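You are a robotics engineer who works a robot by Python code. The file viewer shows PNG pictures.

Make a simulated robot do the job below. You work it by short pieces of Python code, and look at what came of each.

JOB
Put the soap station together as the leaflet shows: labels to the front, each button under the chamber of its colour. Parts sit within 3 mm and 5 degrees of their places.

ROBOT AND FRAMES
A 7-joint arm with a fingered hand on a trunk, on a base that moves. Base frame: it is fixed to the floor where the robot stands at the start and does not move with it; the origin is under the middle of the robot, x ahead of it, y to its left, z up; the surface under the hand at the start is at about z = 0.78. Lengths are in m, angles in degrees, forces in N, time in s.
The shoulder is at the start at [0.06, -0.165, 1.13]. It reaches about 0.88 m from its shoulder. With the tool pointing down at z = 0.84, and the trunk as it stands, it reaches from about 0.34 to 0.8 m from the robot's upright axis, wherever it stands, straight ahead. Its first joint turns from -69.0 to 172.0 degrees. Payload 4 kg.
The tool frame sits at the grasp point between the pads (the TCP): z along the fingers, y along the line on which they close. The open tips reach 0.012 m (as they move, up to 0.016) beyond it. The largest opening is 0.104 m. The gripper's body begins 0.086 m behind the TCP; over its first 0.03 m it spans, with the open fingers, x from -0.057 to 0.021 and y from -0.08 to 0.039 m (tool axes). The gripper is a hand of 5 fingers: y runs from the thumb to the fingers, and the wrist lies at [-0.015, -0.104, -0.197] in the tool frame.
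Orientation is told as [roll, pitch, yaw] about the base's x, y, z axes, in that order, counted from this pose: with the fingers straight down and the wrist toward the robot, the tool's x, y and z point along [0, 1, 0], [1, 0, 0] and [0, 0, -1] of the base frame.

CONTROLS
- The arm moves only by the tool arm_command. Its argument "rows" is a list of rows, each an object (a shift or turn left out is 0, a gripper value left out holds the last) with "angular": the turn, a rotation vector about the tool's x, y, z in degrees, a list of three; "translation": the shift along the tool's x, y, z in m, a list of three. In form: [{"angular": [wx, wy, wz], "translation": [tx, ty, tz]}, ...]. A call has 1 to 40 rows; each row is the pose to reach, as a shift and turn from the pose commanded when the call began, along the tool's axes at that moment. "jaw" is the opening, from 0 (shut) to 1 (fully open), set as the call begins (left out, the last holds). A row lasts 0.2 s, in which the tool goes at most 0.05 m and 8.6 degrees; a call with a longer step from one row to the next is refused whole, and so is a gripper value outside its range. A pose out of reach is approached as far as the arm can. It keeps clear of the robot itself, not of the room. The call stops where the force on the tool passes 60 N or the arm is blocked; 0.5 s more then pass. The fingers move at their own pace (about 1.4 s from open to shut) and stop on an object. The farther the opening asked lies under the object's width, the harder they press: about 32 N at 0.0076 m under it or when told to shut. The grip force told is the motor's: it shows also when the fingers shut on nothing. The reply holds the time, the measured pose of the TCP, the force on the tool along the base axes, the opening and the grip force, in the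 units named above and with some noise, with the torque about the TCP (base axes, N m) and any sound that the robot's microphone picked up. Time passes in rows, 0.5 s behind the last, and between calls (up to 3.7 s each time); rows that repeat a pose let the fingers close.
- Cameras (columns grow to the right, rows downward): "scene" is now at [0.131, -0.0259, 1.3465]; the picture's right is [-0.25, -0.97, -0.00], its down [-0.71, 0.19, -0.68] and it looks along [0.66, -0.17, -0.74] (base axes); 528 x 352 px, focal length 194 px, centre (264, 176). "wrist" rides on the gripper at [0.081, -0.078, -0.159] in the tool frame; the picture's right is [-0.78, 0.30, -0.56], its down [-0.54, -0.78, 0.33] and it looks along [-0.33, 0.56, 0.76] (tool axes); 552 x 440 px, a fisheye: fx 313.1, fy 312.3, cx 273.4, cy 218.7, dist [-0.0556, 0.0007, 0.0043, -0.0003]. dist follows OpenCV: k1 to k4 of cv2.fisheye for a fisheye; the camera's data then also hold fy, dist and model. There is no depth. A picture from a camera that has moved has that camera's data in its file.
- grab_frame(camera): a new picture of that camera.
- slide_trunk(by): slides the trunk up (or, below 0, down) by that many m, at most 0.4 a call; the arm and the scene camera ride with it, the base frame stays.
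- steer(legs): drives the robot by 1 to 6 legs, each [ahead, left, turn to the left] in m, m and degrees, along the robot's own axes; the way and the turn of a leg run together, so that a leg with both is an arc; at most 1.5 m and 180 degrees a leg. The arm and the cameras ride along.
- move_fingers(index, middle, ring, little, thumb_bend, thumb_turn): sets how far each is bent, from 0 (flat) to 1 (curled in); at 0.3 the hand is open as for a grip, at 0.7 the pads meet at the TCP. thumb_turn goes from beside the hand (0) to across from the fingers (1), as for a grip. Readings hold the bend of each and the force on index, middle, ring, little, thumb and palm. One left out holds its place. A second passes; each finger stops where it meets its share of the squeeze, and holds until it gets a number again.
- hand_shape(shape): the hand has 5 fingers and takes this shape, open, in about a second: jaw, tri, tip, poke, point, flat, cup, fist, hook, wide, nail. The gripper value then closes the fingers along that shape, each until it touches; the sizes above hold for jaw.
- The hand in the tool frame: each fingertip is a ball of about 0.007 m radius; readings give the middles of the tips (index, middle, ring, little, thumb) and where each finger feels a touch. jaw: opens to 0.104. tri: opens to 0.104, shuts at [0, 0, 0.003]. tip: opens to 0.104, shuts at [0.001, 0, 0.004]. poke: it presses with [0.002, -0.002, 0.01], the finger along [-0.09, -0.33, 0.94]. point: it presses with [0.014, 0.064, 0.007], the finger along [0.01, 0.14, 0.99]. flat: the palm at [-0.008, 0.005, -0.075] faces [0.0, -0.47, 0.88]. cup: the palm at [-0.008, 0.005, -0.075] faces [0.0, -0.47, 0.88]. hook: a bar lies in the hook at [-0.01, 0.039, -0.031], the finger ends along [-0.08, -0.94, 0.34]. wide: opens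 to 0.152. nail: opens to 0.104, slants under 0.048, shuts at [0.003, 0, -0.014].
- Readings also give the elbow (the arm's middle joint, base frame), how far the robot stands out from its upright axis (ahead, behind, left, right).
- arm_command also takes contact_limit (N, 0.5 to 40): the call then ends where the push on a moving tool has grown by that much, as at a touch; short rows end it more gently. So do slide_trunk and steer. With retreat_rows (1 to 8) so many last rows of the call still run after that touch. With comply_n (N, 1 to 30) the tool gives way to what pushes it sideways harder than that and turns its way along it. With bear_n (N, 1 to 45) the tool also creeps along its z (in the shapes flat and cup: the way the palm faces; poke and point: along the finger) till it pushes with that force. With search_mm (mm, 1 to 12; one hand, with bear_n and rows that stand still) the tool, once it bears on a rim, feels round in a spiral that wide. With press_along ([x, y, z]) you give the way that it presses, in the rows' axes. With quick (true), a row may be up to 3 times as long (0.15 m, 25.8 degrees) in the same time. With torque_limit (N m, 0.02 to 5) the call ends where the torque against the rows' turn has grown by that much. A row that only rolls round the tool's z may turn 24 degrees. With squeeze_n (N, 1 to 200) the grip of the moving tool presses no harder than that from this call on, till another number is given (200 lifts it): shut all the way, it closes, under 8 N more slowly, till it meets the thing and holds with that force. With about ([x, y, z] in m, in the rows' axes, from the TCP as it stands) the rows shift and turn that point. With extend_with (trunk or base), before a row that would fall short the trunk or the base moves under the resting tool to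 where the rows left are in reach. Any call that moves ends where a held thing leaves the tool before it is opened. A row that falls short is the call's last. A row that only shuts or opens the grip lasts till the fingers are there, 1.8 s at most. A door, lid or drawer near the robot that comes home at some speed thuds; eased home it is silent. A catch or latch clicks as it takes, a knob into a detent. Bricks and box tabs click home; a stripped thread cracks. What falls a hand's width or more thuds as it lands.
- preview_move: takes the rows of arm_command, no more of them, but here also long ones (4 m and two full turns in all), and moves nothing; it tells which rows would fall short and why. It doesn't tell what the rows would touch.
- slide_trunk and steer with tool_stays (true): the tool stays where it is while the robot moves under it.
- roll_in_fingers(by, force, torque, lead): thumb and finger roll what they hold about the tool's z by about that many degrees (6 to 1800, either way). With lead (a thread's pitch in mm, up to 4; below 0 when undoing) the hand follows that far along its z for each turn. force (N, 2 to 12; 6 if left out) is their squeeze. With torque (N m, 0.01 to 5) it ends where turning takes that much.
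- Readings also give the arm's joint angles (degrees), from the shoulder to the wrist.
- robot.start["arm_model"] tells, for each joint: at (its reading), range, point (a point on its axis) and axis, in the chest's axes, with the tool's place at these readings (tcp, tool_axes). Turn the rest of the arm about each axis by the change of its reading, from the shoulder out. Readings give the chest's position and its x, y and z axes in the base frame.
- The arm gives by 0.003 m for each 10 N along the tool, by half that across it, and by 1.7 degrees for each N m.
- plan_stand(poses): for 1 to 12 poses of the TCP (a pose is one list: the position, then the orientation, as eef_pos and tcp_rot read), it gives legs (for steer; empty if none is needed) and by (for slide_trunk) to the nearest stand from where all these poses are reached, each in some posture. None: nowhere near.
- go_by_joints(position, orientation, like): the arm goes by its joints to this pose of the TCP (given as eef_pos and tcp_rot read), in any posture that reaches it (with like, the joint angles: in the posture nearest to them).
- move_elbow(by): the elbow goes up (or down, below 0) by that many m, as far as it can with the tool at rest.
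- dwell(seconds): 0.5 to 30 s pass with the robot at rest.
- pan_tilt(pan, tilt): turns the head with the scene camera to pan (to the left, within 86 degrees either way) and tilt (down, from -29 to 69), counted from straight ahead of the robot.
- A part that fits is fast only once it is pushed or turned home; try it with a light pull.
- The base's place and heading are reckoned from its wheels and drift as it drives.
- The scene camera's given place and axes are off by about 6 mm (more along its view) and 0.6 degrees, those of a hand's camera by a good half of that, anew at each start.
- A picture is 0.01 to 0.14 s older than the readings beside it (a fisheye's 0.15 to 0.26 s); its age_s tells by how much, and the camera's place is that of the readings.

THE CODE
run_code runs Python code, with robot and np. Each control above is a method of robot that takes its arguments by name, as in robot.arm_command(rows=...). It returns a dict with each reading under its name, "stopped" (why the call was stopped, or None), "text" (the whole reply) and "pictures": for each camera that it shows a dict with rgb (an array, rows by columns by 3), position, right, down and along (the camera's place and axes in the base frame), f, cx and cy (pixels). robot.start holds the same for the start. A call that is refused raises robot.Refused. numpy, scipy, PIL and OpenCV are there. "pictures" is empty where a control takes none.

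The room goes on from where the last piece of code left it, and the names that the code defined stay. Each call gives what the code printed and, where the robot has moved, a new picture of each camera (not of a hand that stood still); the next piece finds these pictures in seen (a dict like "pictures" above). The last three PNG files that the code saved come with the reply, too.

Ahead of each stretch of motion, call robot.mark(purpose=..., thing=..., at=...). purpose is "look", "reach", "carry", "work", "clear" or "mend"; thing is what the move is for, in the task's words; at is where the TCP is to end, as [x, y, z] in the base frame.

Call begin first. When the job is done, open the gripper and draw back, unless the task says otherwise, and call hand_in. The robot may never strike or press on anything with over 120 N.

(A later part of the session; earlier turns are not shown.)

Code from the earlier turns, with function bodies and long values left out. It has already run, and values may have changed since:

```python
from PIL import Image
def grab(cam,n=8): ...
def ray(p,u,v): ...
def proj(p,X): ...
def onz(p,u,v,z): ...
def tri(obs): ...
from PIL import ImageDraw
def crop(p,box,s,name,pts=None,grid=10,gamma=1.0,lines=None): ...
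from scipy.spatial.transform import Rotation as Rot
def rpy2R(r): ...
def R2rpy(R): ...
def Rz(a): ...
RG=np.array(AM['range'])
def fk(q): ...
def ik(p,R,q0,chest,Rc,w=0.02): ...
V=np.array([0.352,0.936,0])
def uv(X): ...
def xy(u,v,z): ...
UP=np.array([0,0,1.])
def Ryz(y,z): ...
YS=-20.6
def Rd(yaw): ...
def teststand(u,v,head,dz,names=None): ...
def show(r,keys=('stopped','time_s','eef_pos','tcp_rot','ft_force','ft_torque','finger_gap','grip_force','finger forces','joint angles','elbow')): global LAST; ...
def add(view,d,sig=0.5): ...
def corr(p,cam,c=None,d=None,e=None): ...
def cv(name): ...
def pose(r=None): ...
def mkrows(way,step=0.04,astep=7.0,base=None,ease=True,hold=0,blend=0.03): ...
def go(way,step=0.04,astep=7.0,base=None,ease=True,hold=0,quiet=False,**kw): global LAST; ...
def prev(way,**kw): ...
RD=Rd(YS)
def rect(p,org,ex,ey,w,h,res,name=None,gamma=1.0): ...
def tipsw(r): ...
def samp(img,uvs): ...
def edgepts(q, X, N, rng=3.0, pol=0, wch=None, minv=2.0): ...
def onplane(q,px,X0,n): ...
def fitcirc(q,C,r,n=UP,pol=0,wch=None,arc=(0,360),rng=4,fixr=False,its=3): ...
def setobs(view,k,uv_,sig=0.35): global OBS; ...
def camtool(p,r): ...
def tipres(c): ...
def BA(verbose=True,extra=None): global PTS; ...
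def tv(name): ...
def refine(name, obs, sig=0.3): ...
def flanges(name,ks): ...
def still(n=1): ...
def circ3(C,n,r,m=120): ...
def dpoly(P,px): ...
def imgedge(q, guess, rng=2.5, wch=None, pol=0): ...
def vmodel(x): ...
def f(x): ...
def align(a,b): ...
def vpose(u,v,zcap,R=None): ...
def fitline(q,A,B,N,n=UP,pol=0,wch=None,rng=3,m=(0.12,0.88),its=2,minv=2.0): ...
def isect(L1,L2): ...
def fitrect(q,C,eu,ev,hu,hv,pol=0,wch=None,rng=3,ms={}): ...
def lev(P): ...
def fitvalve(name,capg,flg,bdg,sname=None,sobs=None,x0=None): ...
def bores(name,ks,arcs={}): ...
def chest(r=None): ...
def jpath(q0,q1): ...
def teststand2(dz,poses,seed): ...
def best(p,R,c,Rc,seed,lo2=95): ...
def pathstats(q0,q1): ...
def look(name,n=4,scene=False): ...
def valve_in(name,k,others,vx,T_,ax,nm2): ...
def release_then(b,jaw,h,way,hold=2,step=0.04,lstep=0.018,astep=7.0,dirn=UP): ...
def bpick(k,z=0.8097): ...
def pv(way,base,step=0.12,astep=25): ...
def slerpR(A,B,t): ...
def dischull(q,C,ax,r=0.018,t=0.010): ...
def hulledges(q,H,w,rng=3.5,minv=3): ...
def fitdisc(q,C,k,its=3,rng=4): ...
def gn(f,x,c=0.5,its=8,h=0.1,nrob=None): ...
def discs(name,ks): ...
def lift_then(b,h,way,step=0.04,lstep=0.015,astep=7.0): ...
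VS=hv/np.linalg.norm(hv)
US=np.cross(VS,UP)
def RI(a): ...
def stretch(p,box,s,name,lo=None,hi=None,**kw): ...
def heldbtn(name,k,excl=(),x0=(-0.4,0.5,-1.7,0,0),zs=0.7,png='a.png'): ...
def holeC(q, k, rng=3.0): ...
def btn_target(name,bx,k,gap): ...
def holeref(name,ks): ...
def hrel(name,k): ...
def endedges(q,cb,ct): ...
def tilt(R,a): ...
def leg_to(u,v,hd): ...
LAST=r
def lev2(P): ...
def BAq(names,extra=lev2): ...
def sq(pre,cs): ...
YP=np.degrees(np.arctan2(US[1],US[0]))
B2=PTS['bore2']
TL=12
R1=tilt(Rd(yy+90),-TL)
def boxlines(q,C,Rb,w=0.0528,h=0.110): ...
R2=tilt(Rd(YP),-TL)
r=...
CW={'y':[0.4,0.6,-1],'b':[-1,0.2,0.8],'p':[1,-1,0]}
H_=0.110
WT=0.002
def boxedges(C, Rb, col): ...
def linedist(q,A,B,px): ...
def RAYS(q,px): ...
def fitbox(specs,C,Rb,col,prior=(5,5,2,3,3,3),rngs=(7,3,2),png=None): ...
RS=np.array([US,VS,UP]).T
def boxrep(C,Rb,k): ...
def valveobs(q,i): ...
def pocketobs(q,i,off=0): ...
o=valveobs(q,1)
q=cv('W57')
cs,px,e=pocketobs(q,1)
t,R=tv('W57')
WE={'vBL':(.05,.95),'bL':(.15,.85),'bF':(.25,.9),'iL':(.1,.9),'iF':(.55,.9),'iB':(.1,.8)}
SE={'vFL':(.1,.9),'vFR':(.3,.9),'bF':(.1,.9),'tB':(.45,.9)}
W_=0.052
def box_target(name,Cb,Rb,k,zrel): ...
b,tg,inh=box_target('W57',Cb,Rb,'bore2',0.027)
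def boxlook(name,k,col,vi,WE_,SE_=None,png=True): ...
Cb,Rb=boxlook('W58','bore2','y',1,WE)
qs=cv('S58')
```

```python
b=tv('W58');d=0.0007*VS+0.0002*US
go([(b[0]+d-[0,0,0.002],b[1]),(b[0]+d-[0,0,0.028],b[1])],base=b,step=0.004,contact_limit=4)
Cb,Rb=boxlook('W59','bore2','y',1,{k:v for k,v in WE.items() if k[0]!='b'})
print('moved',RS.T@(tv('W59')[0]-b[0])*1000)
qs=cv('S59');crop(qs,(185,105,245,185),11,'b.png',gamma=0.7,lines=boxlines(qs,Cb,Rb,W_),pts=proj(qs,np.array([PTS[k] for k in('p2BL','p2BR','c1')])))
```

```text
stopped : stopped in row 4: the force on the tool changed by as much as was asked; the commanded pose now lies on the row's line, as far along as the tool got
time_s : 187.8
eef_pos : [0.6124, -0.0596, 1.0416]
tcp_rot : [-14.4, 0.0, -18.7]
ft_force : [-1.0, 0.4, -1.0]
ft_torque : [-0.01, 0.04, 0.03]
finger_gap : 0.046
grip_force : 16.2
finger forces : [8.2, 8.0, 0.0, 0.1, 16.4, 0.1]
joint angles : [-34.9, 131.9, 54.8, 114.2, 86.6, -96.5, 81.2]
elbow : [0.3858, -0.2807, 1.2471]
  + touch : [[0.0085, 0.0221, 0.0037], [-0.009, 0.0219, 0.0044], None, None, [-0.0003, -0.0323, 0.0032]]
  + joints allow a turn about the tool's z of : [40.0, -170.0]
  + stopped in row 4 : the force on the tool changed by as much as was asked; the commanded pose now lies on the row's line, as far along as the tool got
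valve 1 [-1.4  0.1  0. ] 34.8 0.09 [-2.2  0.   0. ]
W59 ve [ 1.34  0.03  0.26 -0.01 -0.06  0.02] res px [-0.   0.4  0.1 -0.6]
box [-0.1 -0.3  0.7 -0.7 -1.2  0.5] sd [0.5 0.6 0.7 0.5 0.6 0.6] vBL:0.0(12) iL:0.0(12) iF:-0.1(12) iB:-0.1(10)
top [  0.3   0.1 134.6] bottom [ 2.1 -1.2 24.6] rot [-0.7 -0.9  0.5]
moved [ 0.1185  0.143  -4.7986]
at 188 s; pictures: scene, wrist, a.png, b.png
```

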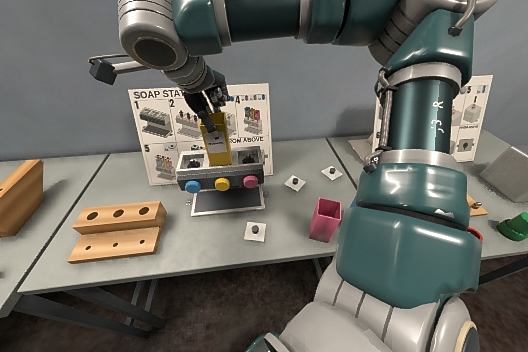

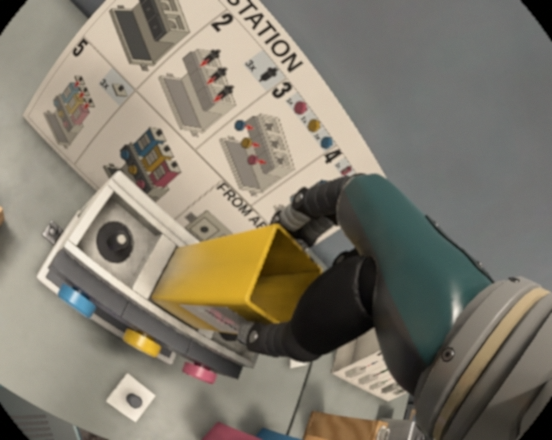

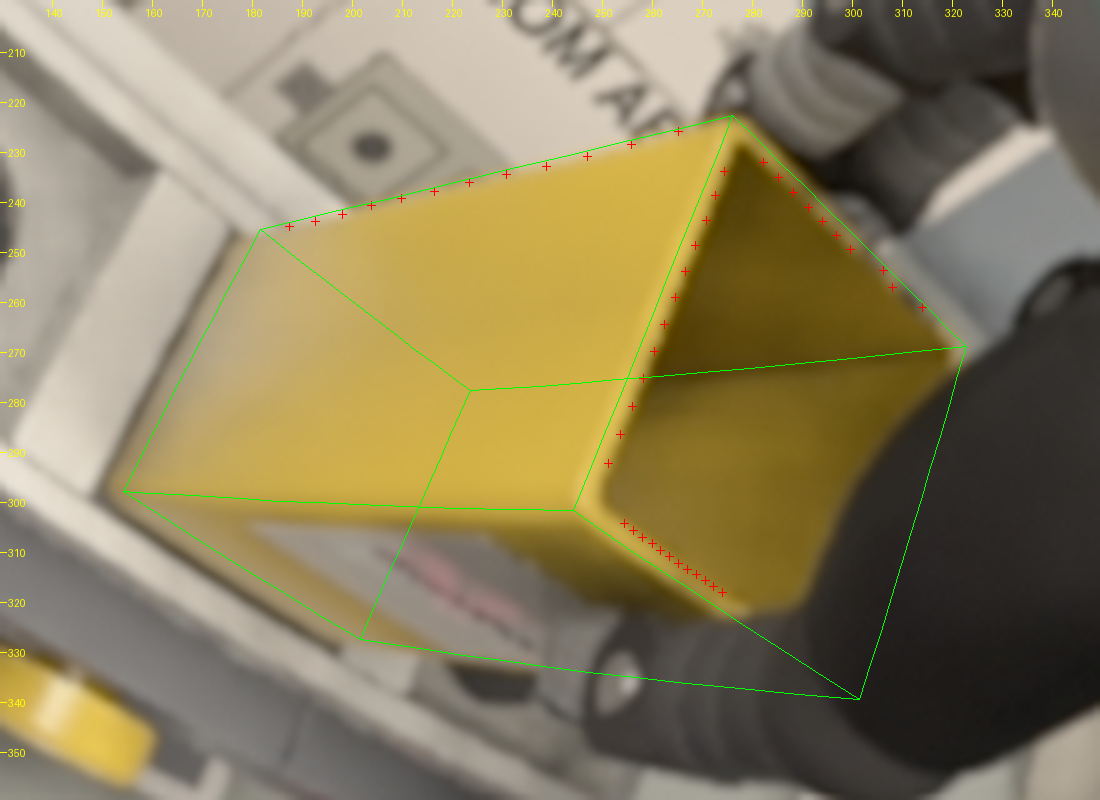

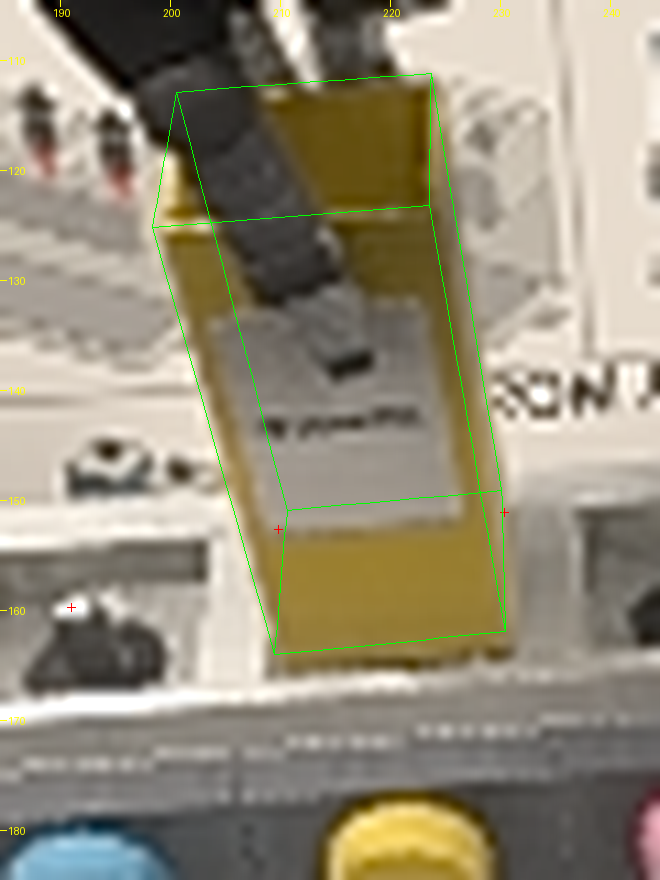

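```python
q=cv('W59');ZR=PTS['p1BL'][2];c=np.r_[PTS['bore2'][:2],ZR]
im=rect(q,c+0.045*US+0.05*VS,-VS,-US,0.09,0.09,0.0001,'a.png',gamma=0.8)
I=Image.open('a.png');d=ImageDraw.Draw(I);d.rectangle([500-278,450-278,500+278,450+278],outline=(0,255,0));I.save('a.png')
g_=im.mean(-1);ch_=im@np.array(CW['y'])
for y0 in(250,450,650): print('left row',y0,[(round((500-x)/10,1),int(g_[y0-20:y0+20,x].mean()),int(ch_[y0-20:y0+20,x].mean())) for x in range(200,280,8)])
for x0 in(350,550,700): print('front col',x0,[(round((450-y)/10,1),int(g_[y,x0-20:x0+20].mean()),int(ch_[y,x0-20:x0+20].mean())) for y in range(750,670,-8)])
```

```text
left row 250 [(30.0, 157, 19), (29.2, 150, 19), (28.4, 132, 19), (27.6, 101, 19), (26.8, 77, 23), (26.0, 82, 28), (25.2, 102, 34), (24.4, 117, 39), (23.6, 124, 43), (22.8, 126, 45)]
left row 450 [(30.0, 158, 20), (29.2, 150, 19), (28.4, 131, 18), (27.6, 101, 17), (26.8, 79, 18), (26.0, 84, 22), (25.2, 102, 27), (24.4, 114, 31), (23.6, 119, 34), (22.8, 120, 37)]
left row 650 [(30.0, 184, 23), (29.2, 178, 22), (28.4, 159, 20), (27.6, 124, 20), (26.8, 89, 23), (26.0, 79, 30), (25.2, 90, 40), (24.4, 99, 49), (23.6, 103, 56), (22.8, 105, 62)]
front col 350 [(-30.0, 180, 22), (-29.2, 168, 20), (-28.4, 137, 18), (-27.6, 91, 17), (-26.8, 60, 20), (-26.0, 69, 27), (-25.2, 93, 36), (-24.4, 108, 43), (-23.6, 114, 48), (-22.8, 113, 51)]
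front col 550 [(-30.0, 152, 19), (-29.2, 140, 18), (-28.4, 112, 16), (-27.6, 75, 16), (-26.8, 55, 20), (-26.0, 68, 27), (-25.2, 90, 35), (-24.4, 103, 42), (-23.6, 109, 47), (-22.8, 109, 51)]
front col 700 [(-30.0, 144, 19), (-29.2, 133, 18), (-28.4, 109, 16), (-27.6, 77, 16), (-26.8, 58, 20), (-26.0, 69, 26), (-25.2, 90, 34), (-24.4, 104, 41), (-23.6, 109, 46), (-22.8, 109, 49)]
at 188 s; pictures: a.png
```

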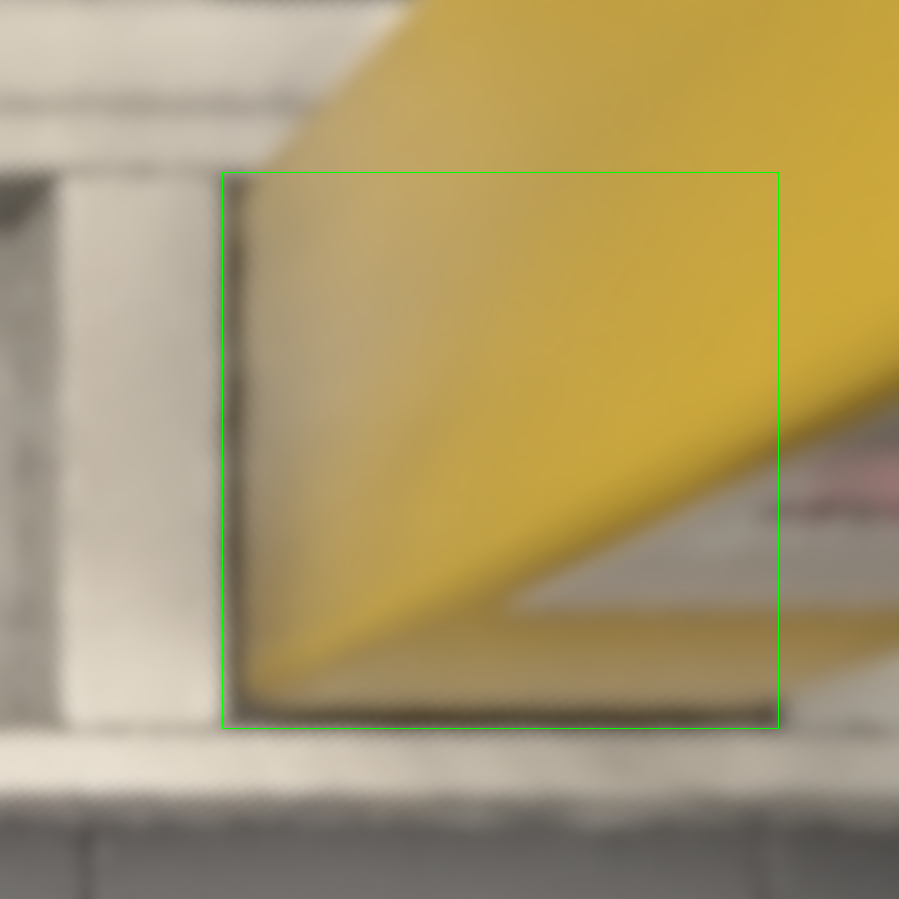

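```python
b=tv('W59');d=0.0014*VS-0.0008*US
go([(b[0]+d+[0,0,0.0006],b[1])],base=b,quiet=True)
b=(b[0]+d+[0,0,0.0006],b[1])
go([(b[0]-[0,0,0.022],b[1])],base=b,step=0.003,contact_limit=4)
look('W60',8,scene=True);q=cv('W60');refine('W60',valveobs(q,1),0.4);print('moved',RS.T@(tv('W60')[0]-tv('W59')[0])*1000)
def rimview(name,k,png='a.png'):
    q=cv(name);c=np.r_[PTS[k][:2],ZR];im=rect(q,c+0.045*US+0.05*VS,-VS,-US,0.09,0.09,0.0001,png,gamma=0.8)
    I=Image.open(png);d=ImageDraw.Draw(I);d.rectangle([500-278,450-278,500+278,450+278],outline=(0,255,0))
    for x in range(100,900,50): d.line([x,0,x,8],fill=(255,0,0));d.text((x-6,10),str((500-x)//10),fill=(255,0,0))
    for y in range(50,900,50): d.line([0,y,8,y],fill=(255,0,0));d.text((10,y-5),str((450-y)//10),fill=(255,0,0))
    I.save(png)
rimview('W60','bore2')
```

```text
stopped : stopped in row 8: the force on the tool changed by as much as was asked; the commanded pose now lies on the row's line, as far along as the tool got
time_s : 190.8
eef_pos : [0.6121, -0.057, 1.0257]
tcp_rot : [-14.4, 0.1, -18.7]
ft_force : [-1.4, 0.8, 0.9]
ft_torque : [0.06, 0.02, -0.06]
finger_gap : 0.0462
grip_force : 16.3
finger forces : [7.4, 8.4, 0.0, 0.1, 16.7, 0.0]
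joint angles : [-35.9, 132.0, 53.7, 115.4, 85.6, -95.1, 82.9]
elbow : [0.3897, -0.2793, 1.2474]
  + touch : [[0.0084, 0.0224, 0.0046], [-0.0083, 0.0221, 0.0035], None, None, [0.0006, -0.0322, 0.003]]
  + joints allow a turn about the tool's z of : [50.0, -170.0]
  + stopped in row 8 : the force on the tool changed by as much as was asked; the commanded pose now lies on the row's line, as far along as the tool got
valve 1 [-1.5  0.4  0. ] 34.8 0.09 [-2.3  0.3  0. ]
W60 ve [ 1.42 -0.16  0.36 -0.02 -0.06  0.02] res px [-0.   0.4  0.1 -0.7]
moved [ -0.0735   1.8685 -14.6408]
at 191 s; pictures: scene, wrist, a.png
```

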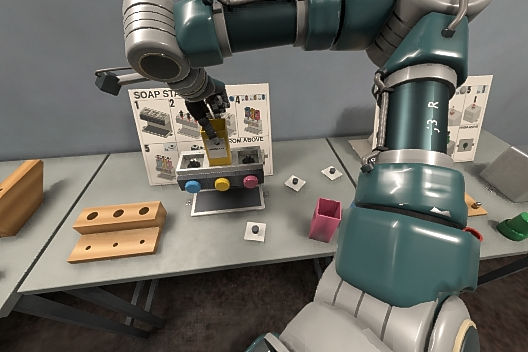

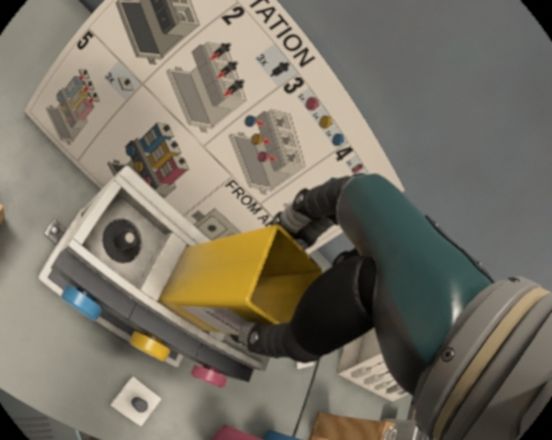

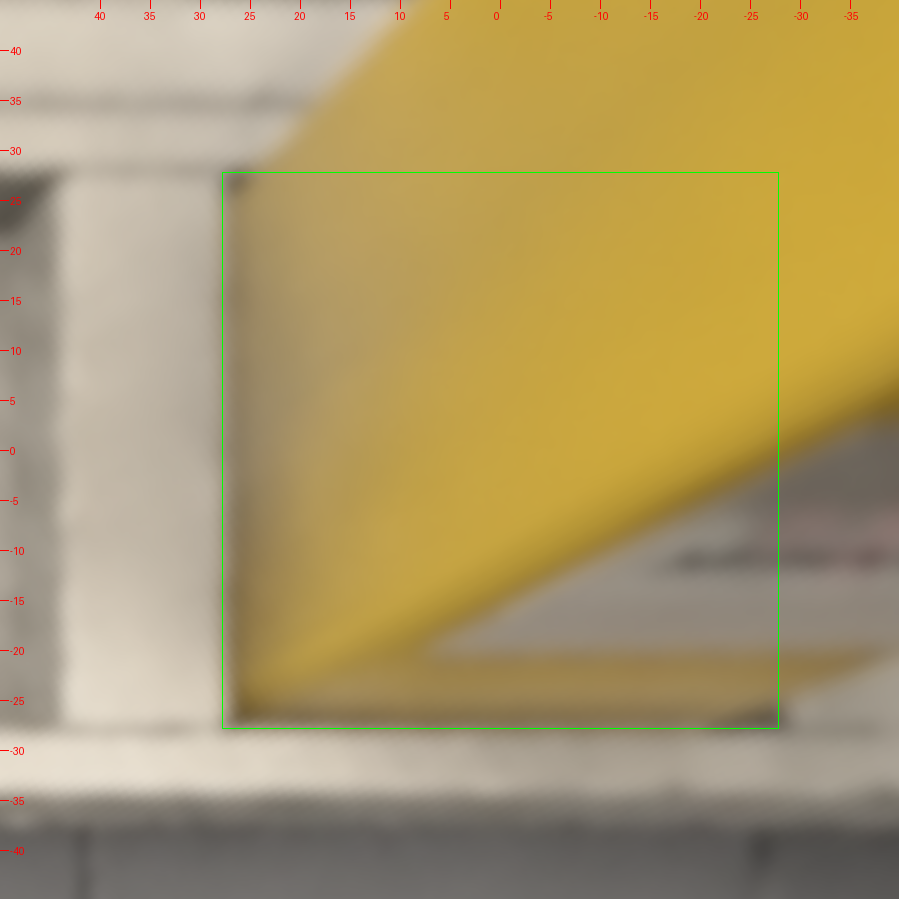

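```python
b=tv('W60');robot.mark(purpose='work',thing='yellow chamber, press home',at=b[0].tolist())
r=robot.arm_command(rows=still(4),bear_n=12,press_along=(b[1].T@(-UP)).tolist());show(r)
look('W61',8,scene=True);q=cv('W61');refine('W61',valveobs(q,1),0.4);print('moved',RS.T@(tv('W61')[0]-tv('W60')[0])*1000)
W_=0.0535;H_=0.114
q=cv('W61');C2,Rb2=fitbox([(q,{k:v for k,v in WE.items() if k[0]!='b'},1.0,1)],PTS['bore2']+[0,0,0.003+H_],RS,'y',prior=(.5,.5,3,.5,.5,1),rngs=(5,2),png=[((130,200,350,360),5,'a.png')]);boxrep(C2,Rb2,'bore2')
```

```text
stopped : None
time_s : 191.8
eef_pos : [0.6128, -0.0576, 1.0251]
tcp_rot : [-14.4, -0.2, -18.9]
ft_force : [-0.9, -3.3, 11.8]
ft_torque : [0.03, 0.11, -0.1]
finger_gap : 0.0462
grip_force : 15.8
finger forces : [7.7, 9.4, 0.0, 0.0, 16.8, 0.0]
joint angles : [-36.2, 132.2, 53.5, 115.5, 85.3, -94.9, 83.5]
elbow : [0.3896, -0.2811, 1.2493]
  + mean force : [0.37, -2.02, 8.01]
  + touch : [[0.0079, 0.0226, 0.004], [-0.0089, 0.0212, 0.0035], None, None, [-0.001, -0.0321, 0.0031]]
  + joints allow a turn about the tool's z of : [50.0, -180.0]
valve 1 [-1.4  0.9  0. ] 34.7 0.09 [-2.3  0.8  0. ]
W61 ve [ 1.36 -0.47  0.47 -0.04 -0.06  0.01] res px [-0.   0.4  0.2 -0.7]
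moved [-0.059   0.0423 -2.4241]
box [ 0.2 -0.3  1.5 -0.   0.4  0.1] sd [0.3 0.4 0.5 0.3 0.3 0.6] vBL:0.0(12) iL:0.0(12) iF:0.2(12) iB:0.4(8)
top [  0.2  -0.3 118.5] bottom [-0.6 -0.3  4.5] rot [-0.   0.4  0.1]
at 192 s; pictures: scene, wrist, a.png
```

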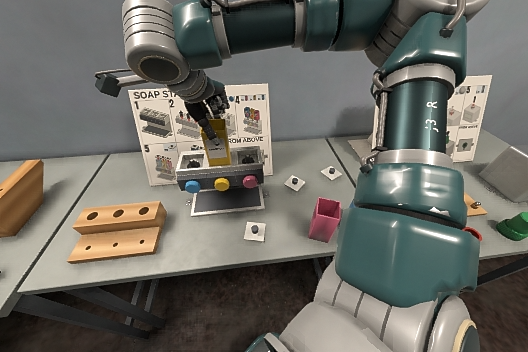

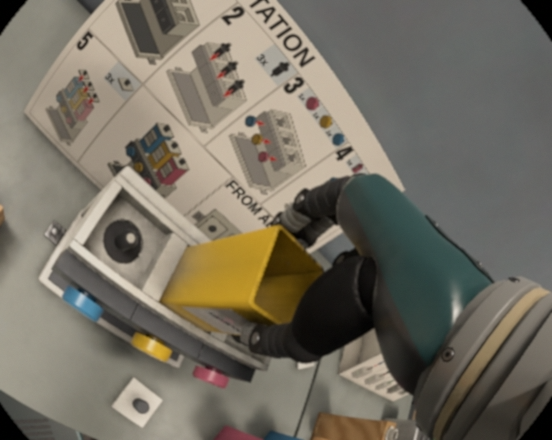

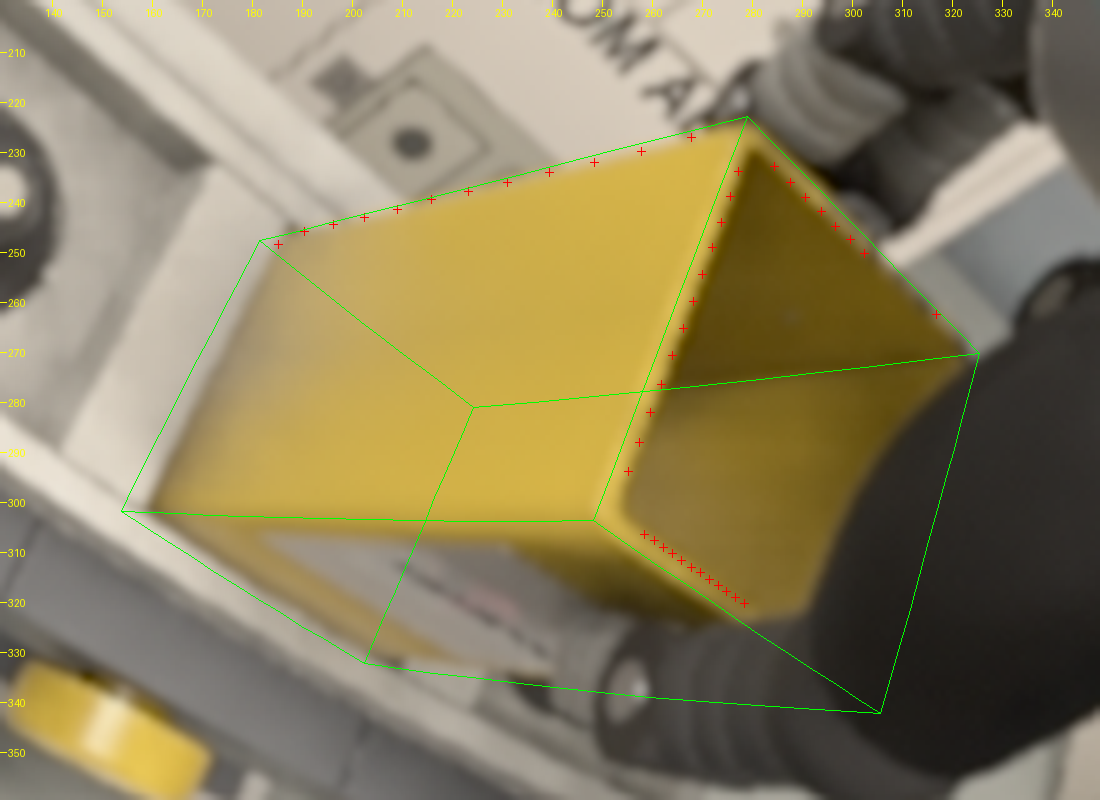

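```python
for v in('W2','W3','W10','W11','W19','W53'):
    q=cv(v);c=PTS['bore1']
    if v!='W53':
        A=c+0.0278*US+0.015*VS+[0,0,0.003];B=c+0.0278*US-0.02*VS+[0,0,0.003];L=fitline(q,A,B,-UP,n=US,pol=1,rng=3)
        T1=fitline(q,A+[0,0,.016],B+[0,0,.016],UP,n=US,pol=1,rng=3);print(v,'floor',(L[0][2]+L[1][2])/2,'rim',(T1[0][2]+T1[1][2])/2,L[3])
    else:
        c=PTS['bore3'];A=c+0.0278*VS+0.02*US+[0,0,0.003];B=c+0.0278*VS-0.015*US+[0,0,0.003];L=fitline(q,A,B,-UP,n=VS,pol=1,rng=3);T1=fitline(q,A+[0,0,.016],B+[0,0,.016],UP,n=VS,pol=1,rng=3);print(v,'floor',(L[0][2]+L[1][2])/2,'rim',(T1[0][2]+T1[1][2])/2,L[3])
# chamber height on the table: bottom edge of a face, on that face's vertical plane
for v,pre,a,b_ in(('W55','yel','D','C'),('W54','yel','D','C'),('W53','yel','D','C'),('W53','pink','B','A'),('S53','pink','D','C'),('S0','pink','D','C'),('S0','blue','D','C'),('W3','pink','A','D')):
    q=cv(v);A=PTS[pre+a]-[0,0,.112];B=PTS[pre+b_]-[0,0,.112];n=np.cross(B-A,UP);n/=np.linalg.norm(n)
    L=fitline(q,A,B,-UP,n=n,wch=-np.array(CW[pre[0]]),rng=3,minv=0.8);print(v,pre,'bottom z',(L[0][2]+L[1][2])/2,round(L[3],2))
```

```text
W2 floor 0.9313888940455574 rim 0.9451281464530654 0.17628864031555394
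W3 floor 0.931816712601814 rim 0.946002695433814 0.0967626313721415
W10 floor 0.9308979658351892 rim 0.945377415772457 0.03833304805826333
W11 floor 0.9309435333280607 rim 0.9457173462410484 0.09287275149748866
W19 floor 0.9311367687056548 rim 0.9454832444622264 0.17612838075849202
W53 floor 0.9243361447036542 rim 0.9448537467700329 0.2697229954570226
W55 yel bottom z 0.7807974003434094 0.19
W54 yel bottom z 0.7819844780776763 0.27
W53 yel bottom z 0.7819129170872987 0.03
W53 pink bottom z 0.7810018485719441 0.13
S53 pink bottom z 0.7821261128585688 0.07
S0 pink bottom z 0.7848372832604559 0.03
S0 blue bottom z 0.7807696874921691 0.54
W3 pink bottom z 0.7816462373766113 0.02
at 192 s; pictures: none, as the robot has not moved
```

```python
import inspect
look('W62',6,scene=True)
qs=cv('S62');crop(qs,(100,40,440,330),3,'a.png',grid=20)
Cbl,ybl,sbl=sq('blue','ABCD');Cpk,ypk,spk=sq('pink','ABCD');print(Cbl,ybl,sbl,Cpk,ypk,spk)
b=tv('W61');print(b[0],R2rpy(b[1]),tv('W62')[0])
Rb_=Rd(ybl+90)
way=[(b[0]+[0,0,0.05],b[1]),(np.array([0.47,-0.2,1.07]),Rd(60)),(Cbl+[0,0,0.09],Rd(120)),(Cbl+[0,0,0.03],Rb_),(Cbl+[0,0,-0.018],Rb_)]
pv(way,b)
c=np.array(LAST['chest position']);Rc=np.array(LAST['chest axes']).T
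q=np.array(LAST['joint angles'])
for p,R in way+[(np.r_[PTS['bore1'][:2],1.026],Rd(YP)),(Cpk+[0,0,-0.018],Rd(ypk+90)),(np.r_[PTS['bore3'][:2],1.026],Rd(YP))]:
    q,e,m,P=best(p,R,c,Rc,q);print(p.round(3),q.round(0),round(e,1),round(m,1),P[3].round(3))
print(RG)
```

```text
[ 0.3498 -0.3354  0.8944] 42.09656947212312 0.05304853023293345 [ 0.3769 -0.2299  0.8944] -43.41231742472137 0.05259218781007964
[ 0.6106 -0.0506  1.0244] [-14.3505  -0.3743 -19.0613] [ 0.6091 -0.0501  1.0238]
7 would fall short: row 6, 7 (row 6: joint 1, 6 at its end (1 is at the shoulder); short by 0.071 m and 22.0 degrees; another posture of the arm reaches the last pose; with extend_with the robot looks for a place from which the rows are in reach)
[ 0.611 -0.051  1.074] [-30. 135.  52. 111.  91. -96.  79.] 0.0 11.6 [ 0.374 -0.268  1.272]
[ 0.47 -0.2   1.07] [ 54. 119. -30. 115. 140. -77. -36.] 0.0 24.1 [ 0.145 -0.403  1.166]
[ 0.35  -0.335  0.984] [  53.  131.  -57.  107.  145. -106. -120.] 0.0 8.9 [ 0.097 -0.382  1.194]
[ 0.35  -0.335  0.924] [  44.  129.  -61.  111.  140.  -98. -135.] 0.0 16.5 [ 0.124 -0.38   1.211]
[ 0.35  -0.335  0.876] [  44.  126.  -67.  112.  136.  -92. -137.] 0.0 20.5 [ 0.137 -0.388  1.2  ]
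[0.631 0.02  1.026] [-42. 136.  60. 113.  86. -87.  95.] 0.0 11.5 [ 0.412 -0.256  1.243]
[ 0.377 -0.23   0.876] [100. 140. -89. 139. 111. -70. -35.] 0.0 4.9 [ 0.005 -0.368  1.015]
[ 0.581 -0.115  1.026] [ -5. 121.  24. 126.  88. -79.  83.] 0.0 18.1 [ 0.29  -0.352  1.239]
[[ -66.  170.]
 [ -23.  147.]
 [-147.  147.]
 [   2.  144.]
 [-164.  164.]
 [-115.  115.]
 [-172.  172.]]
at 192 s; pictures: scene, wrist, a.png
```

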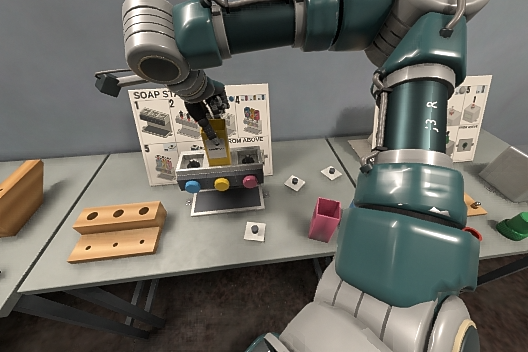

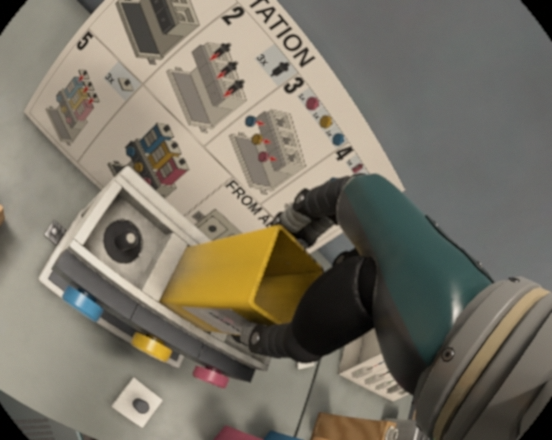

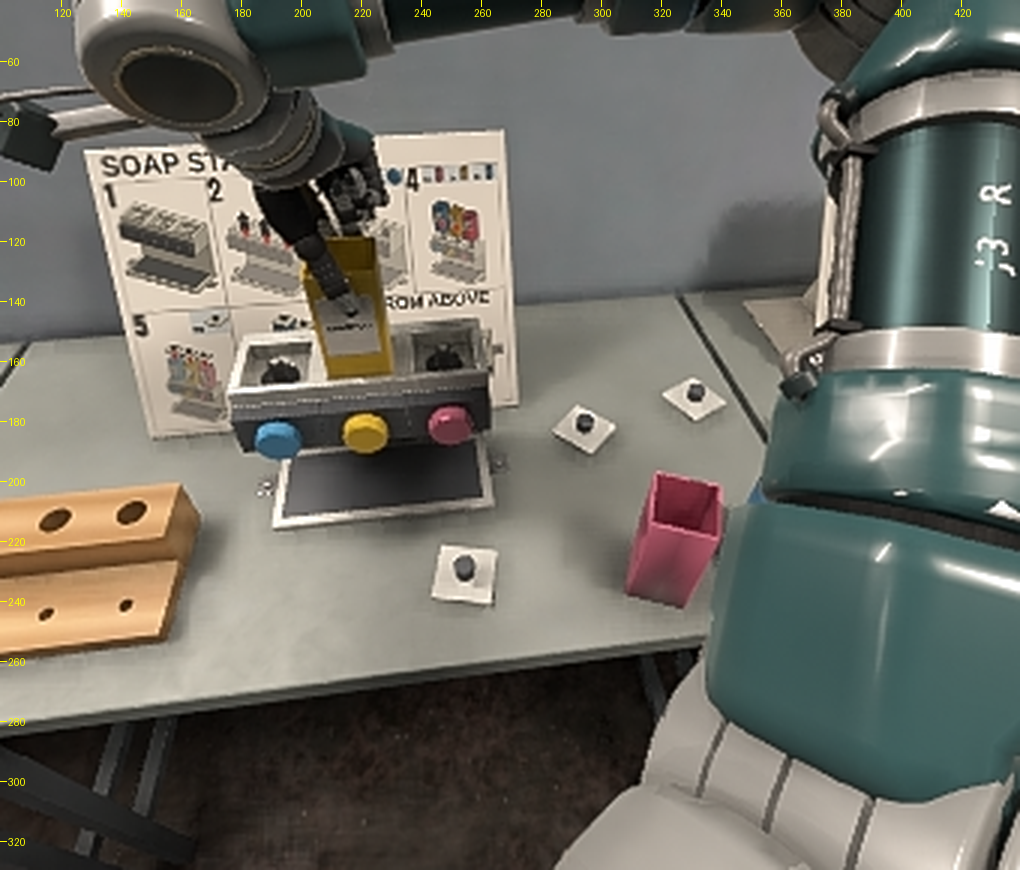

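```python
def pvt(way,base,step=0.045,astep=8):
    rows=mkrows(way,step,astep,base=base,ease=False)
    if len(rows)>40: rows=mkrows(way,step*len(rows)/38,astep*len(rows)/38,base=base,ease=False)
    return len(rows),robot.preview_move(rows=rows)['text'].split('\n')[0]
b0=(np.array(LAST['eef_pos']),rpy2R(LAST['tcp_rot']))
up=(b[0]+[0,0,0.05],b[1])
end=[(Cbl+[0,0,0.04],Rb_),(Cbl+[0,0,-0.018],Rb_)]
for nm,mid in {
 'a':[(np.array([0.47,-0.2,1.07]),Rd(60)),(Cbl+[0,0,0.09],Rd(120))],
 'b':[(np.array([0.55,-0.25,1.03]),Rd(60)),(Cbl+[0.08,-0.03,0.06],Rd(125))],
 'c':[(np.array([0.55,-0.2,1.05]),Rd(100)),(Cbl+[0.1,0,0.06],Rd(132))],
 'd':[(np.array([0.5,-0.3,1.0]),Rd(0)),(Cbl+[0.05,-0.05,0.05],Rd(60))],
 'e':[(np.array([0.45,-0.15,1.0]),Rd(0)),(Cbl+[0.0,0.0,0.05],Rd(40))],
 'f':[(np.array([0.55,-0.35,1.0]),Rd(40)),(Cbl+[0.1,-0.15,0.05],Rd(110))],
 }.items():
    print(nm,pvt([up]+mid+end,b))
```

```text
a (22, 'would fall short: row 17, 18, 19, 20, 21, 22 (row 17: joint 1, 6 at its end (1 is at the shoulder); short by 0.027 m and 8.0 degrees; another posture of the arm reaches the last pose; with extend_with the robot looks for a place from which the rows are in reach)')
b (23, 'would fall short: row 17, 18, 19, 20, 21, 22, 23 (row 17: joint 1, 6 at its end (1 is at the shoulder); short by 0.011 m and 4.0 degrees; another posture of the arm reaches the last pose; with extend_with the robot looks for a place from which the rows are in reach)')
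c (24, 'would fall short: row 18, 19, 20, 21, 22, 23, 24 (row 18: joint 6 at its end (1 is at the shoulder); short by 0.007 m and 1.0 degrees; another posture of the arm reaches the last pose; with extend_with the robot looks for a place from which the rows are in reach)')
d (26, 'would fall short: row 20, 21, 22, 23, 24, 25, 26 (row 20: joint 1, 6 at its end (1 is at the shoulder); short by 0.007 m and 8.0 degrees; another posture of the arm reaches the last pose; with extend_with the robot looks for a place from which the rows are in reach)')
e (24, 'would fall short: row 6, 7, 18, 19, 20, 21, 22, 23, 24 (row 6: joint 4 at its end (1 is at the shoulder); short by 0.031 m and 4.0 degrees; another posture of the arm reaches the last pose; with extend_with the robot looks for a place from which the rows are in reach)')
f (23, 'would fall short: row 15, 16, 17, 18, 19, 20, 21, 22, 23 (row 15: joint 1, 6 at its end (1 is at the shoulder); short by 0.021 m and 8.0 degrees; another posture of the arm reaches the last pose; with extend_with the robot looks for a place from which the rows are in reach)')
at 192 s; pictures: scene, wrist
```

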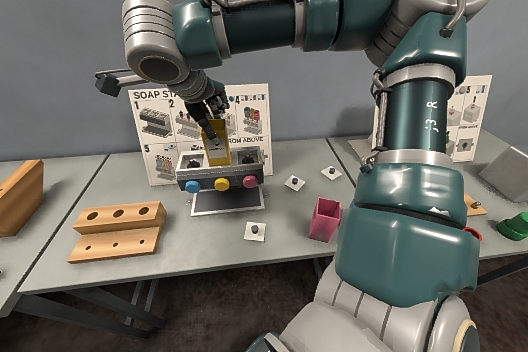

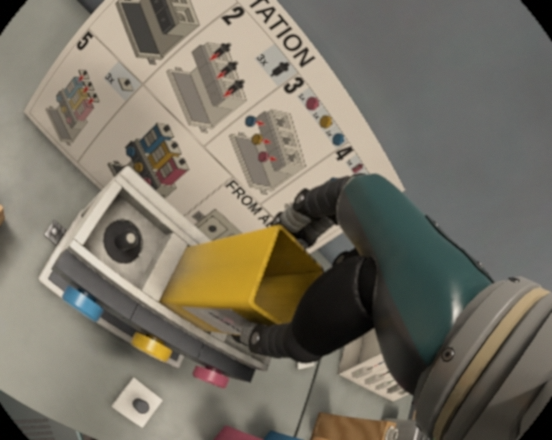

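```python
def pvz(way,base,dz,sh=(0,0),step=0.15,astep=25):
    d=np.array([sh[0],sh[1],dz]);w=[(base[0]-d,base[1])]+[(p-d,R) for p,R in way]
    rows=mkrows(w,step,astep,base=base,ease=False,blend=0)
    if len(rows)>40: rows=mkrows(w,step*len(rows)/38,astep*len(rows)/38,base=base,ease=False,blend=0)
    return len(rows),robot.preview_move(rows=rows)['text'].split('\n')[0][:170]
P1=np.r_[PTS['bore1'][:2],0];P2=np.r_[PTS['bore2'][:2],0];P3=np.r_[PTS['bore3'][:2],0];Z=lambda z:np.array([0,0,z])
wb=[up,(np.array([0.52,-0.23,1.05]),Rd(70)),(Cbl+[0,0,0.04],Rb_),(Cbl+[0,0,-0.018],Rb_)]
wb2=[(Cbl+[0,0,0.13],Rb_),(np.array([0.47,-0.1,1.06]),Rd(50)),(xy(-0.05,0.09,1.06),Rd(0)),(P1+Z(1.06),Rd(YP)),(P1+Z(1.026),Rd(YP))]
Rp_=Rd(ypk+90)
wp=[(P1+Z(1.07),Rd(YP)),(Cpk+[0,0,0.04],Rp_),(Cpk+[0,0,-0.018],Rp_),(Cpk+[0,0,0.1],Rp_),(P3+Z(1.06),Rd(YP)),(P3+Z(1.026),Rd(YP))]
for dz in (0,0.05,0.1,0.15,0.2,0.25):
    print(dz,pvz(wb,b,dz));print('   ',pvz(wb+wb2,b,dz));print('   ',pvz(wb+wb2+wp,b,dz))
    q=np.array(LAST['joint angles']);o=[]
    for p,R in [wb[-1],wb2[-2],wp[2],wp[-2],(np.r_[PTS['k1'][:2],0.797],Rd(56)),(np.r_[PTS['k2'][:2],0.797],Rd(23)),(np.r_[PTS['k3'][:2],0.797],Rd(6)),(P1+Z(1.075),Rd(YP)),(P3+Z(1.075),Rd(YP))]:
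        q,e,m,P=best(p,R,c+[0,0,dz],Rc,q);o.append((round(e),round(m)))
    print('   ',o)
```

```text
0 (7, 'would fall short: row 6, 7 (row 6: joint 1, 6 at its end (1 is at the shoulder); short by 0.051 m and 13.0 degrees; another posture of the arm reaches the last pose; with')
    (15, 'would fall short: row 6, 7, 8, 9, 10 (row 6: joint 1, 6 at its end (1 is at the shoulder); short by 0.032 m and 9.0 degrees; another posture of the arm reaches the last p')
    (22, 'would fall short: row 6, 7, 8, 9, 10 (row 6: joint 1, 6 at its end (1 is at the shoulder); short by 0.044 m and 12.0 degrees; another posture of the arm reaches the last ')
    [(0, 21), (0, 11), (0, 5), (0, 22), (0, 1), (0, 25), (0, 26), (0, 10), (0, 24)]
0.05 (8, 'would fall short: row 7, 8 (row 7: joint 1, 6 at its end (1 is at the shoulder); short by 0.024 m and 6.0 degrees; another posture of the arm reaches the last pose; with ')
    (15, 'would fall short: row 7, 8, 9, 10 (row 7: joint 1, 6 at its end (1 is at the shoulder); short by 0.069 m and 18.0 degrees; another posture of the arm reaches the last pos')
    (22, 'would fall short: row 7, 8, 9, 17, 18 (row 7: joint 1, 6 at its end (1 is at the shoulder); short by 0.074 m and 18.0 degrees; another posture of the arm reaches the last')
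    [(0, 25), (0, 12), (0, 5), (0, 17), (0, 5), (0, 22), (0, 26), (0, 11), (0, 18)]
0.1 (8, 'every row is in reach')
    (15, 'would fall short: row 7, 8, 9, 10 (row 7: joint 1, 6 at its end (1 is at the shoulder); short by 0.014 m and 4.0 degrees; another posture of the arm reaches the last pose')
    (22, 'would fall short: row 7, 8, 9, 17, 18, 19 (row 7: joint 1, 6 at its end (1 is at the shoulder); short by 0.019 m and 5.0 degrees; another posture of the arm reaches the l')
    [(0, 24), (0, 11), (0, 7), (0, 13), (0, 9), (0, 15), (0, 26), (0, 12), (0, 14)]
0.15 (8, 'every row is in reach')
    (16, 'would fall short: row 9, 10 (row 9: joint 1, 6 at its end (1 is at the shoulder); short by 0.031 m and 0.0 degrees; another posture of the arm reaches the last pose; with')
    (23, 'would fall short: row 9, 10, 18, 19, 20, 21, 22 (row 9: joint 1, 6 at its end (1 is at the shoulder); short by 0.055 m and 0.0 degrees; another posture of the arm reaches')
    [(0, 18), (0, 10), (0, 11), (0, 10), (0, 4), (0, 9), (0, 7), (0, 10), (0, 11)]
0.2 (9, 'every row is in reach')
    (16, 'every row is in reach')
    (23, 'would fall short: row 18 (row 18: joint 4 at its end (1 is at the shoulder); short by 0.093 m and 16.0 degrees; another posture of the arm reaches the last pose; with ext')
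    [(0, 12), (0, 8), (0, 16), (0, 10), (33, 0), (0, 5), (0, 0), (0, 8), (0, 10)]
0.25 (9, 'every row is in reach')
    (16, 'every row is in reach')
    (23, 'every row is in reach')
    [(0, 5), (0, 5), (0, 17), (0, 10), (76, 0), (35, 0), (21, 0), (0, 6), (0, 10)]
at 192 s; pictures: scene, wrist
```

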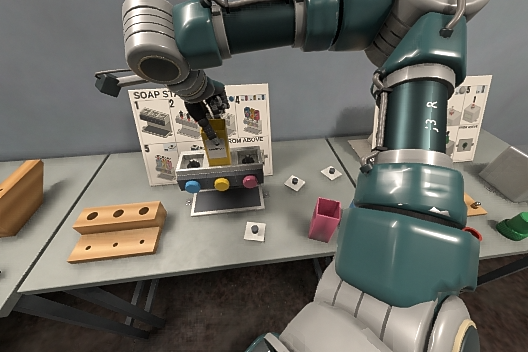

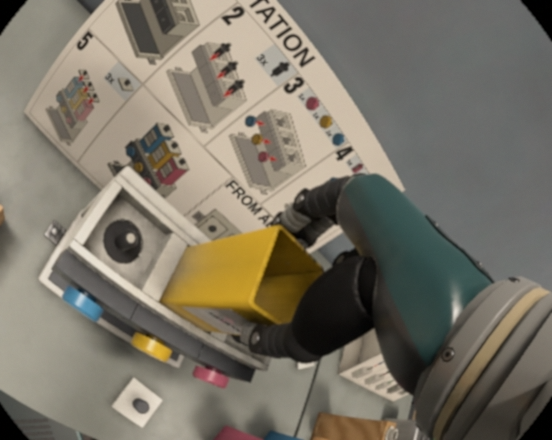

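```python
import time
x0,y0,h0=LAST['robot x, y, heading'];B0=np.array([x0,y0,0]);print(uv(B0),uv(c+Rc@[0.06,-0.165,0]))
def torel(way,st):
    u,v,hd,dz=st;Bn=xy(u,v,0);D=Rz(h0-hd)
    return [(B0+D@(p-Bn)-[0,0,dz],D@R) for p,R in way]
def pvs(way,st,step=0.2,astep=30):
    w=[up]+torel(way,st)
    rows=mkrows(w,step,astep,base=b,ease=False,blend=0)
    if len(rows)>40: return 'long %d'%len(rows)
    return robot.preview_move(rows=rows)['text'].split('\n')[0][:110]
K=lambda i,z:np.r_[PTS[f'k{i}'][:2],z]
wB=wb[2:]+wb2
def simpath(way,st,q0):
    u,v,hd,dz=st;cc=xy(u,v,c[2]+dz);RC=Rz(hd);q=np.array(q0,float);p0,R0=fk(q)[:2];p0=RC@p0+cc;R0=RC@R0;out=[]
    for p,R in way:
        n=int(max(np.linalg.norm(p-p0)/0.08,Rot.from_matrix(R0.T@R).magnitude()/0.3))+1;mm=99;ee=0
        for f in np.arange(1,n+1)/n:
            q,e,P=ik(p0+f*(p-p0),slerpR(R0,R,f),q,cc,RC);mm=min(mm,np.minimum(q-RG[:,0],RG[:,1]-q).min());ee=max(ee,e)
        out.append((q.round(0).astype(int).tolist(),round(mm),round(ee)));p0,R0=p,R
    return out
t=time.time();u0,v0=uv(B0)[:2]
for o in simpath(wb+wb2,(u0,v0,h0,0),LAST['joint angles']): print(o)
print(time.time()-t);t=time.time()
print(pvs(wB+wp,(u0,v0,h0,0)),time.time()-t)
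```

```text
[-0.536  -0.0878  0.    ] [-0.3922 -0.1893  1.0581]
([-32, 133, 56, 111, 89, -98, 79], 14, 0)
([-21, 83, 62, 103, 119, -103, -34], 12, 0)
([-63, 55, 86, 119, 121, -112, -102], 3, 87)
([-63, 54, 77, 117, 114, -112, -110], 3, 61)
([-63, 59, 100, 117, 135, -112, -89], 3, 120)
([-63, 88, 108, 129, 115, -88, 10], 3, 62)
([-63, 131, 94, 115, 80, -98, 77], 3, 0)
([-62, 132, 91, 110, 77, -107, 89], 4, 0)
([-63, 130, 87, 113, 76, -103, 93], 3, 0)
1.1180946826934814
would fall short: row 5, 6, 7, 8 (row 5: joint 1, 6 at its end (1 is at the shoulder); short by 0.027 m and 9. 1.3231585025787354
at 192 s; pictures: scene, wrist
```

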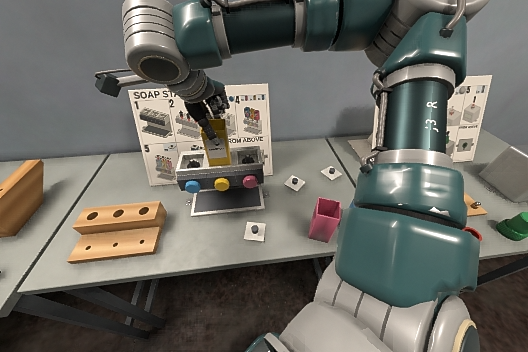

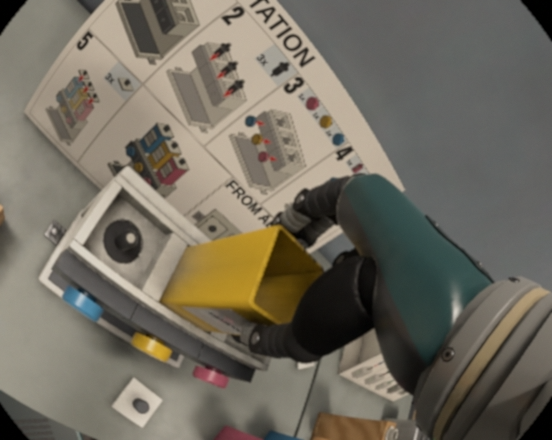

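```python
wB=[(Cbl+[0.03,0.05,0.1],Rd(110)),(Cbl+[0,0,0.04],Rb_),(Cbl+[0,0,-0.018],Rb_),(Cbl+[0,0,0.03],Rb_),(xy(-0.15,-0.33,1.03),Rd(110)),(xy(-0.11,0.0,1.06),Rd(10)),(P1+Z(1.06),Rd(YP)),(P1+Z(1.026),Rd(YP))]
wP=[(P1+Z(1.07),Rd(YP)),(Cpk+[0,0,0.04],Rp_),(Cpk+[0,0,-0.018],Rp_),(Cpk+[0,0,0.06],Rp_),(P3+Z(1.06),Rd(YP)),(P3+Z(1.026),Rd(YP))]
res={};t=time.time()
for hd in (15,-5,-25):
  for u in (-0.54,-0.62):
    for v in (-0.09,-0.2):
      for dz in (0,0.08,0.16):
        if time.time()-t>50: break
        st=(u,v,hd,dz);res[st]=pvs(wB+wP,st);print(st,res[st])
```

```text
(-0.54, -0.09, 15, 0) would fall short: row 5, 6, 7 (row 5: joint 1, 6 at its end (1 is at the shoulder); short by 0.045 m and 16.0 
(-0.54, -0.09, 15, 0.08) would fall short: row 5, 6, 7, 13, 14 (row 5: joint 1, 6 at its end (1 is at the shoulder); short by 0.011 m a
(-0.54, -0.09, 15, 0.16) would fall short: row 10, 13, 14 (row 10: joint 4 at its end (1 is at the shoulder); short by 0.084 m and 25.0
(-0.54, -0.2, 15, 0) would fall short: row 14, 15 (row 14: joint 4 at its end (1 is at the shoulder); short by 0.107 m and 17.0 deg
(-0.54, -0.2, 15, 0.08) would fall short: row 13, 14, 15, 16 (row 13: joint 4 at its end (1 is at the shoulder); short by 0.005 m and 
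(-0.54, -0.2, 15, 0.16) would fall short: row 13, 14, 15, 16 (row 13: joint 4 at its end (1 is at the shoulder); short by 0.008 m and 
(-0.62, -0.09, 15, 0) would fall short: row 5, 6, 7 (row 5: joint 1, 6 at its end (1 is at the shoulder); short by 0.044 m and 16.0 
(-0.62, -0.09, 15, 0.08) would fall short: row 6, 7 (row 6: joint 1, 6 at its end (1 is at the shoulder); short by 0.049 m and 12.0 deg
(-0.62, -0.09, 15, 0.16) every row is in reach
(-0.62, -0.2, 15, 0) every row is in reach
(-0.62, -0.2, 15, 0.08) every row is in reach
(-0.62, -0.2, 15, 0.16) every row is in reach
(-0.54, -0.09, -5, 0) would fall short: row 12 (row 12: joint 2 at its end (1 is at the shoulder); short by 0.046 m and 11.0 degrees
(-0.54, -0.09, -5, 0.08) would fall short: row 12 (row 12: joint 1, 2 at its end (1 is at the shoulder); short by 0.038 m and 10.0 degr
(-0.54, -0.09, -5, 0.16) would fall short: row 12, 13 (row 12: joint 1, 2 at its end (1 is at the shoulder); short by 0.05 m and 13.0 d
(-0.54, -0.2, -5, 0) would fall short: row 11, 12, 13, 14, 18 (row 11: joint 2 at its end (1 is at the shoulder); short by 0.037 m 
(-0.54, -0.2, -5, 0.08) would fall short: row 11, 12, 13, 14, 18 (row 11: joint 1, 2 at its end (1 is at the shoulder); short by 0.032
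(-0.54, -0.2, -5, 0.16) would fall short: row 11, 12, 13, 14, 18 (row 11: joint 1, 2 at its end (1 is at the shoulder); short by 0.04 
(-0.62, -0.09, -5, 0) would fall short: row 12, 13 (row 12: joint 1, 2 at its end (1 is at the shoulder); short by 0.054 m and 14.0 
(-0.62, -0.09, -5, 0.08) would fall short: row 12 (row 12: joint 1, 2 at its end (1 is at the shoulder); short by 0.045 m and 12.0 degr
(-0.62, -0.09, -5, 0.16) would fall short: row 12, 13 (row 12: joint 1, 2 at its end (1 is at the shoulder); short by 0.053 m and 14.0 
(-0.62, -0.2, -5, 0) would fall short: row 11, 12, 13, 14, 18 (row 11: joint 2 at its end (1 is at the shoulder); short by 0.037 m 
(-0.62, -0.2, -5, 0.08) would fall short: row 11, 12, 13, 14, 18 (row 11: joint 1, 2 at its end (1 is at the shoulder); short by 0.03 
(-0.62, -0.2, -5, 0.16) would fall short: row 11, 12, 13, 14, 18 (row 11: joint 1, 2 at its end (1 is at the shoulder); short by 0.038
(-0.54, -0.09, -25, 0) would fall short: row 7, 8, 11, 12, 13, 14, 18 (row 7: joint 2, 7 at its end (1 is at the shoulder); short by 
(-0.54, -0.09, -25, 0.08) would fall short: row 7, 8, 11, 12, 13, 14, 18 (row 7: joint 2, 7 at its end (1 is at the shoulder); short by 
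(-0.54, -0.09, -25, 0.16) would fall short: row 7, 8, 11, 12, 13, 14, 15, 17, 18 (row 7: joint 1, 2 at its end (1 is at the shoulder); s
at 192 s; pictures: scene, wrist
```

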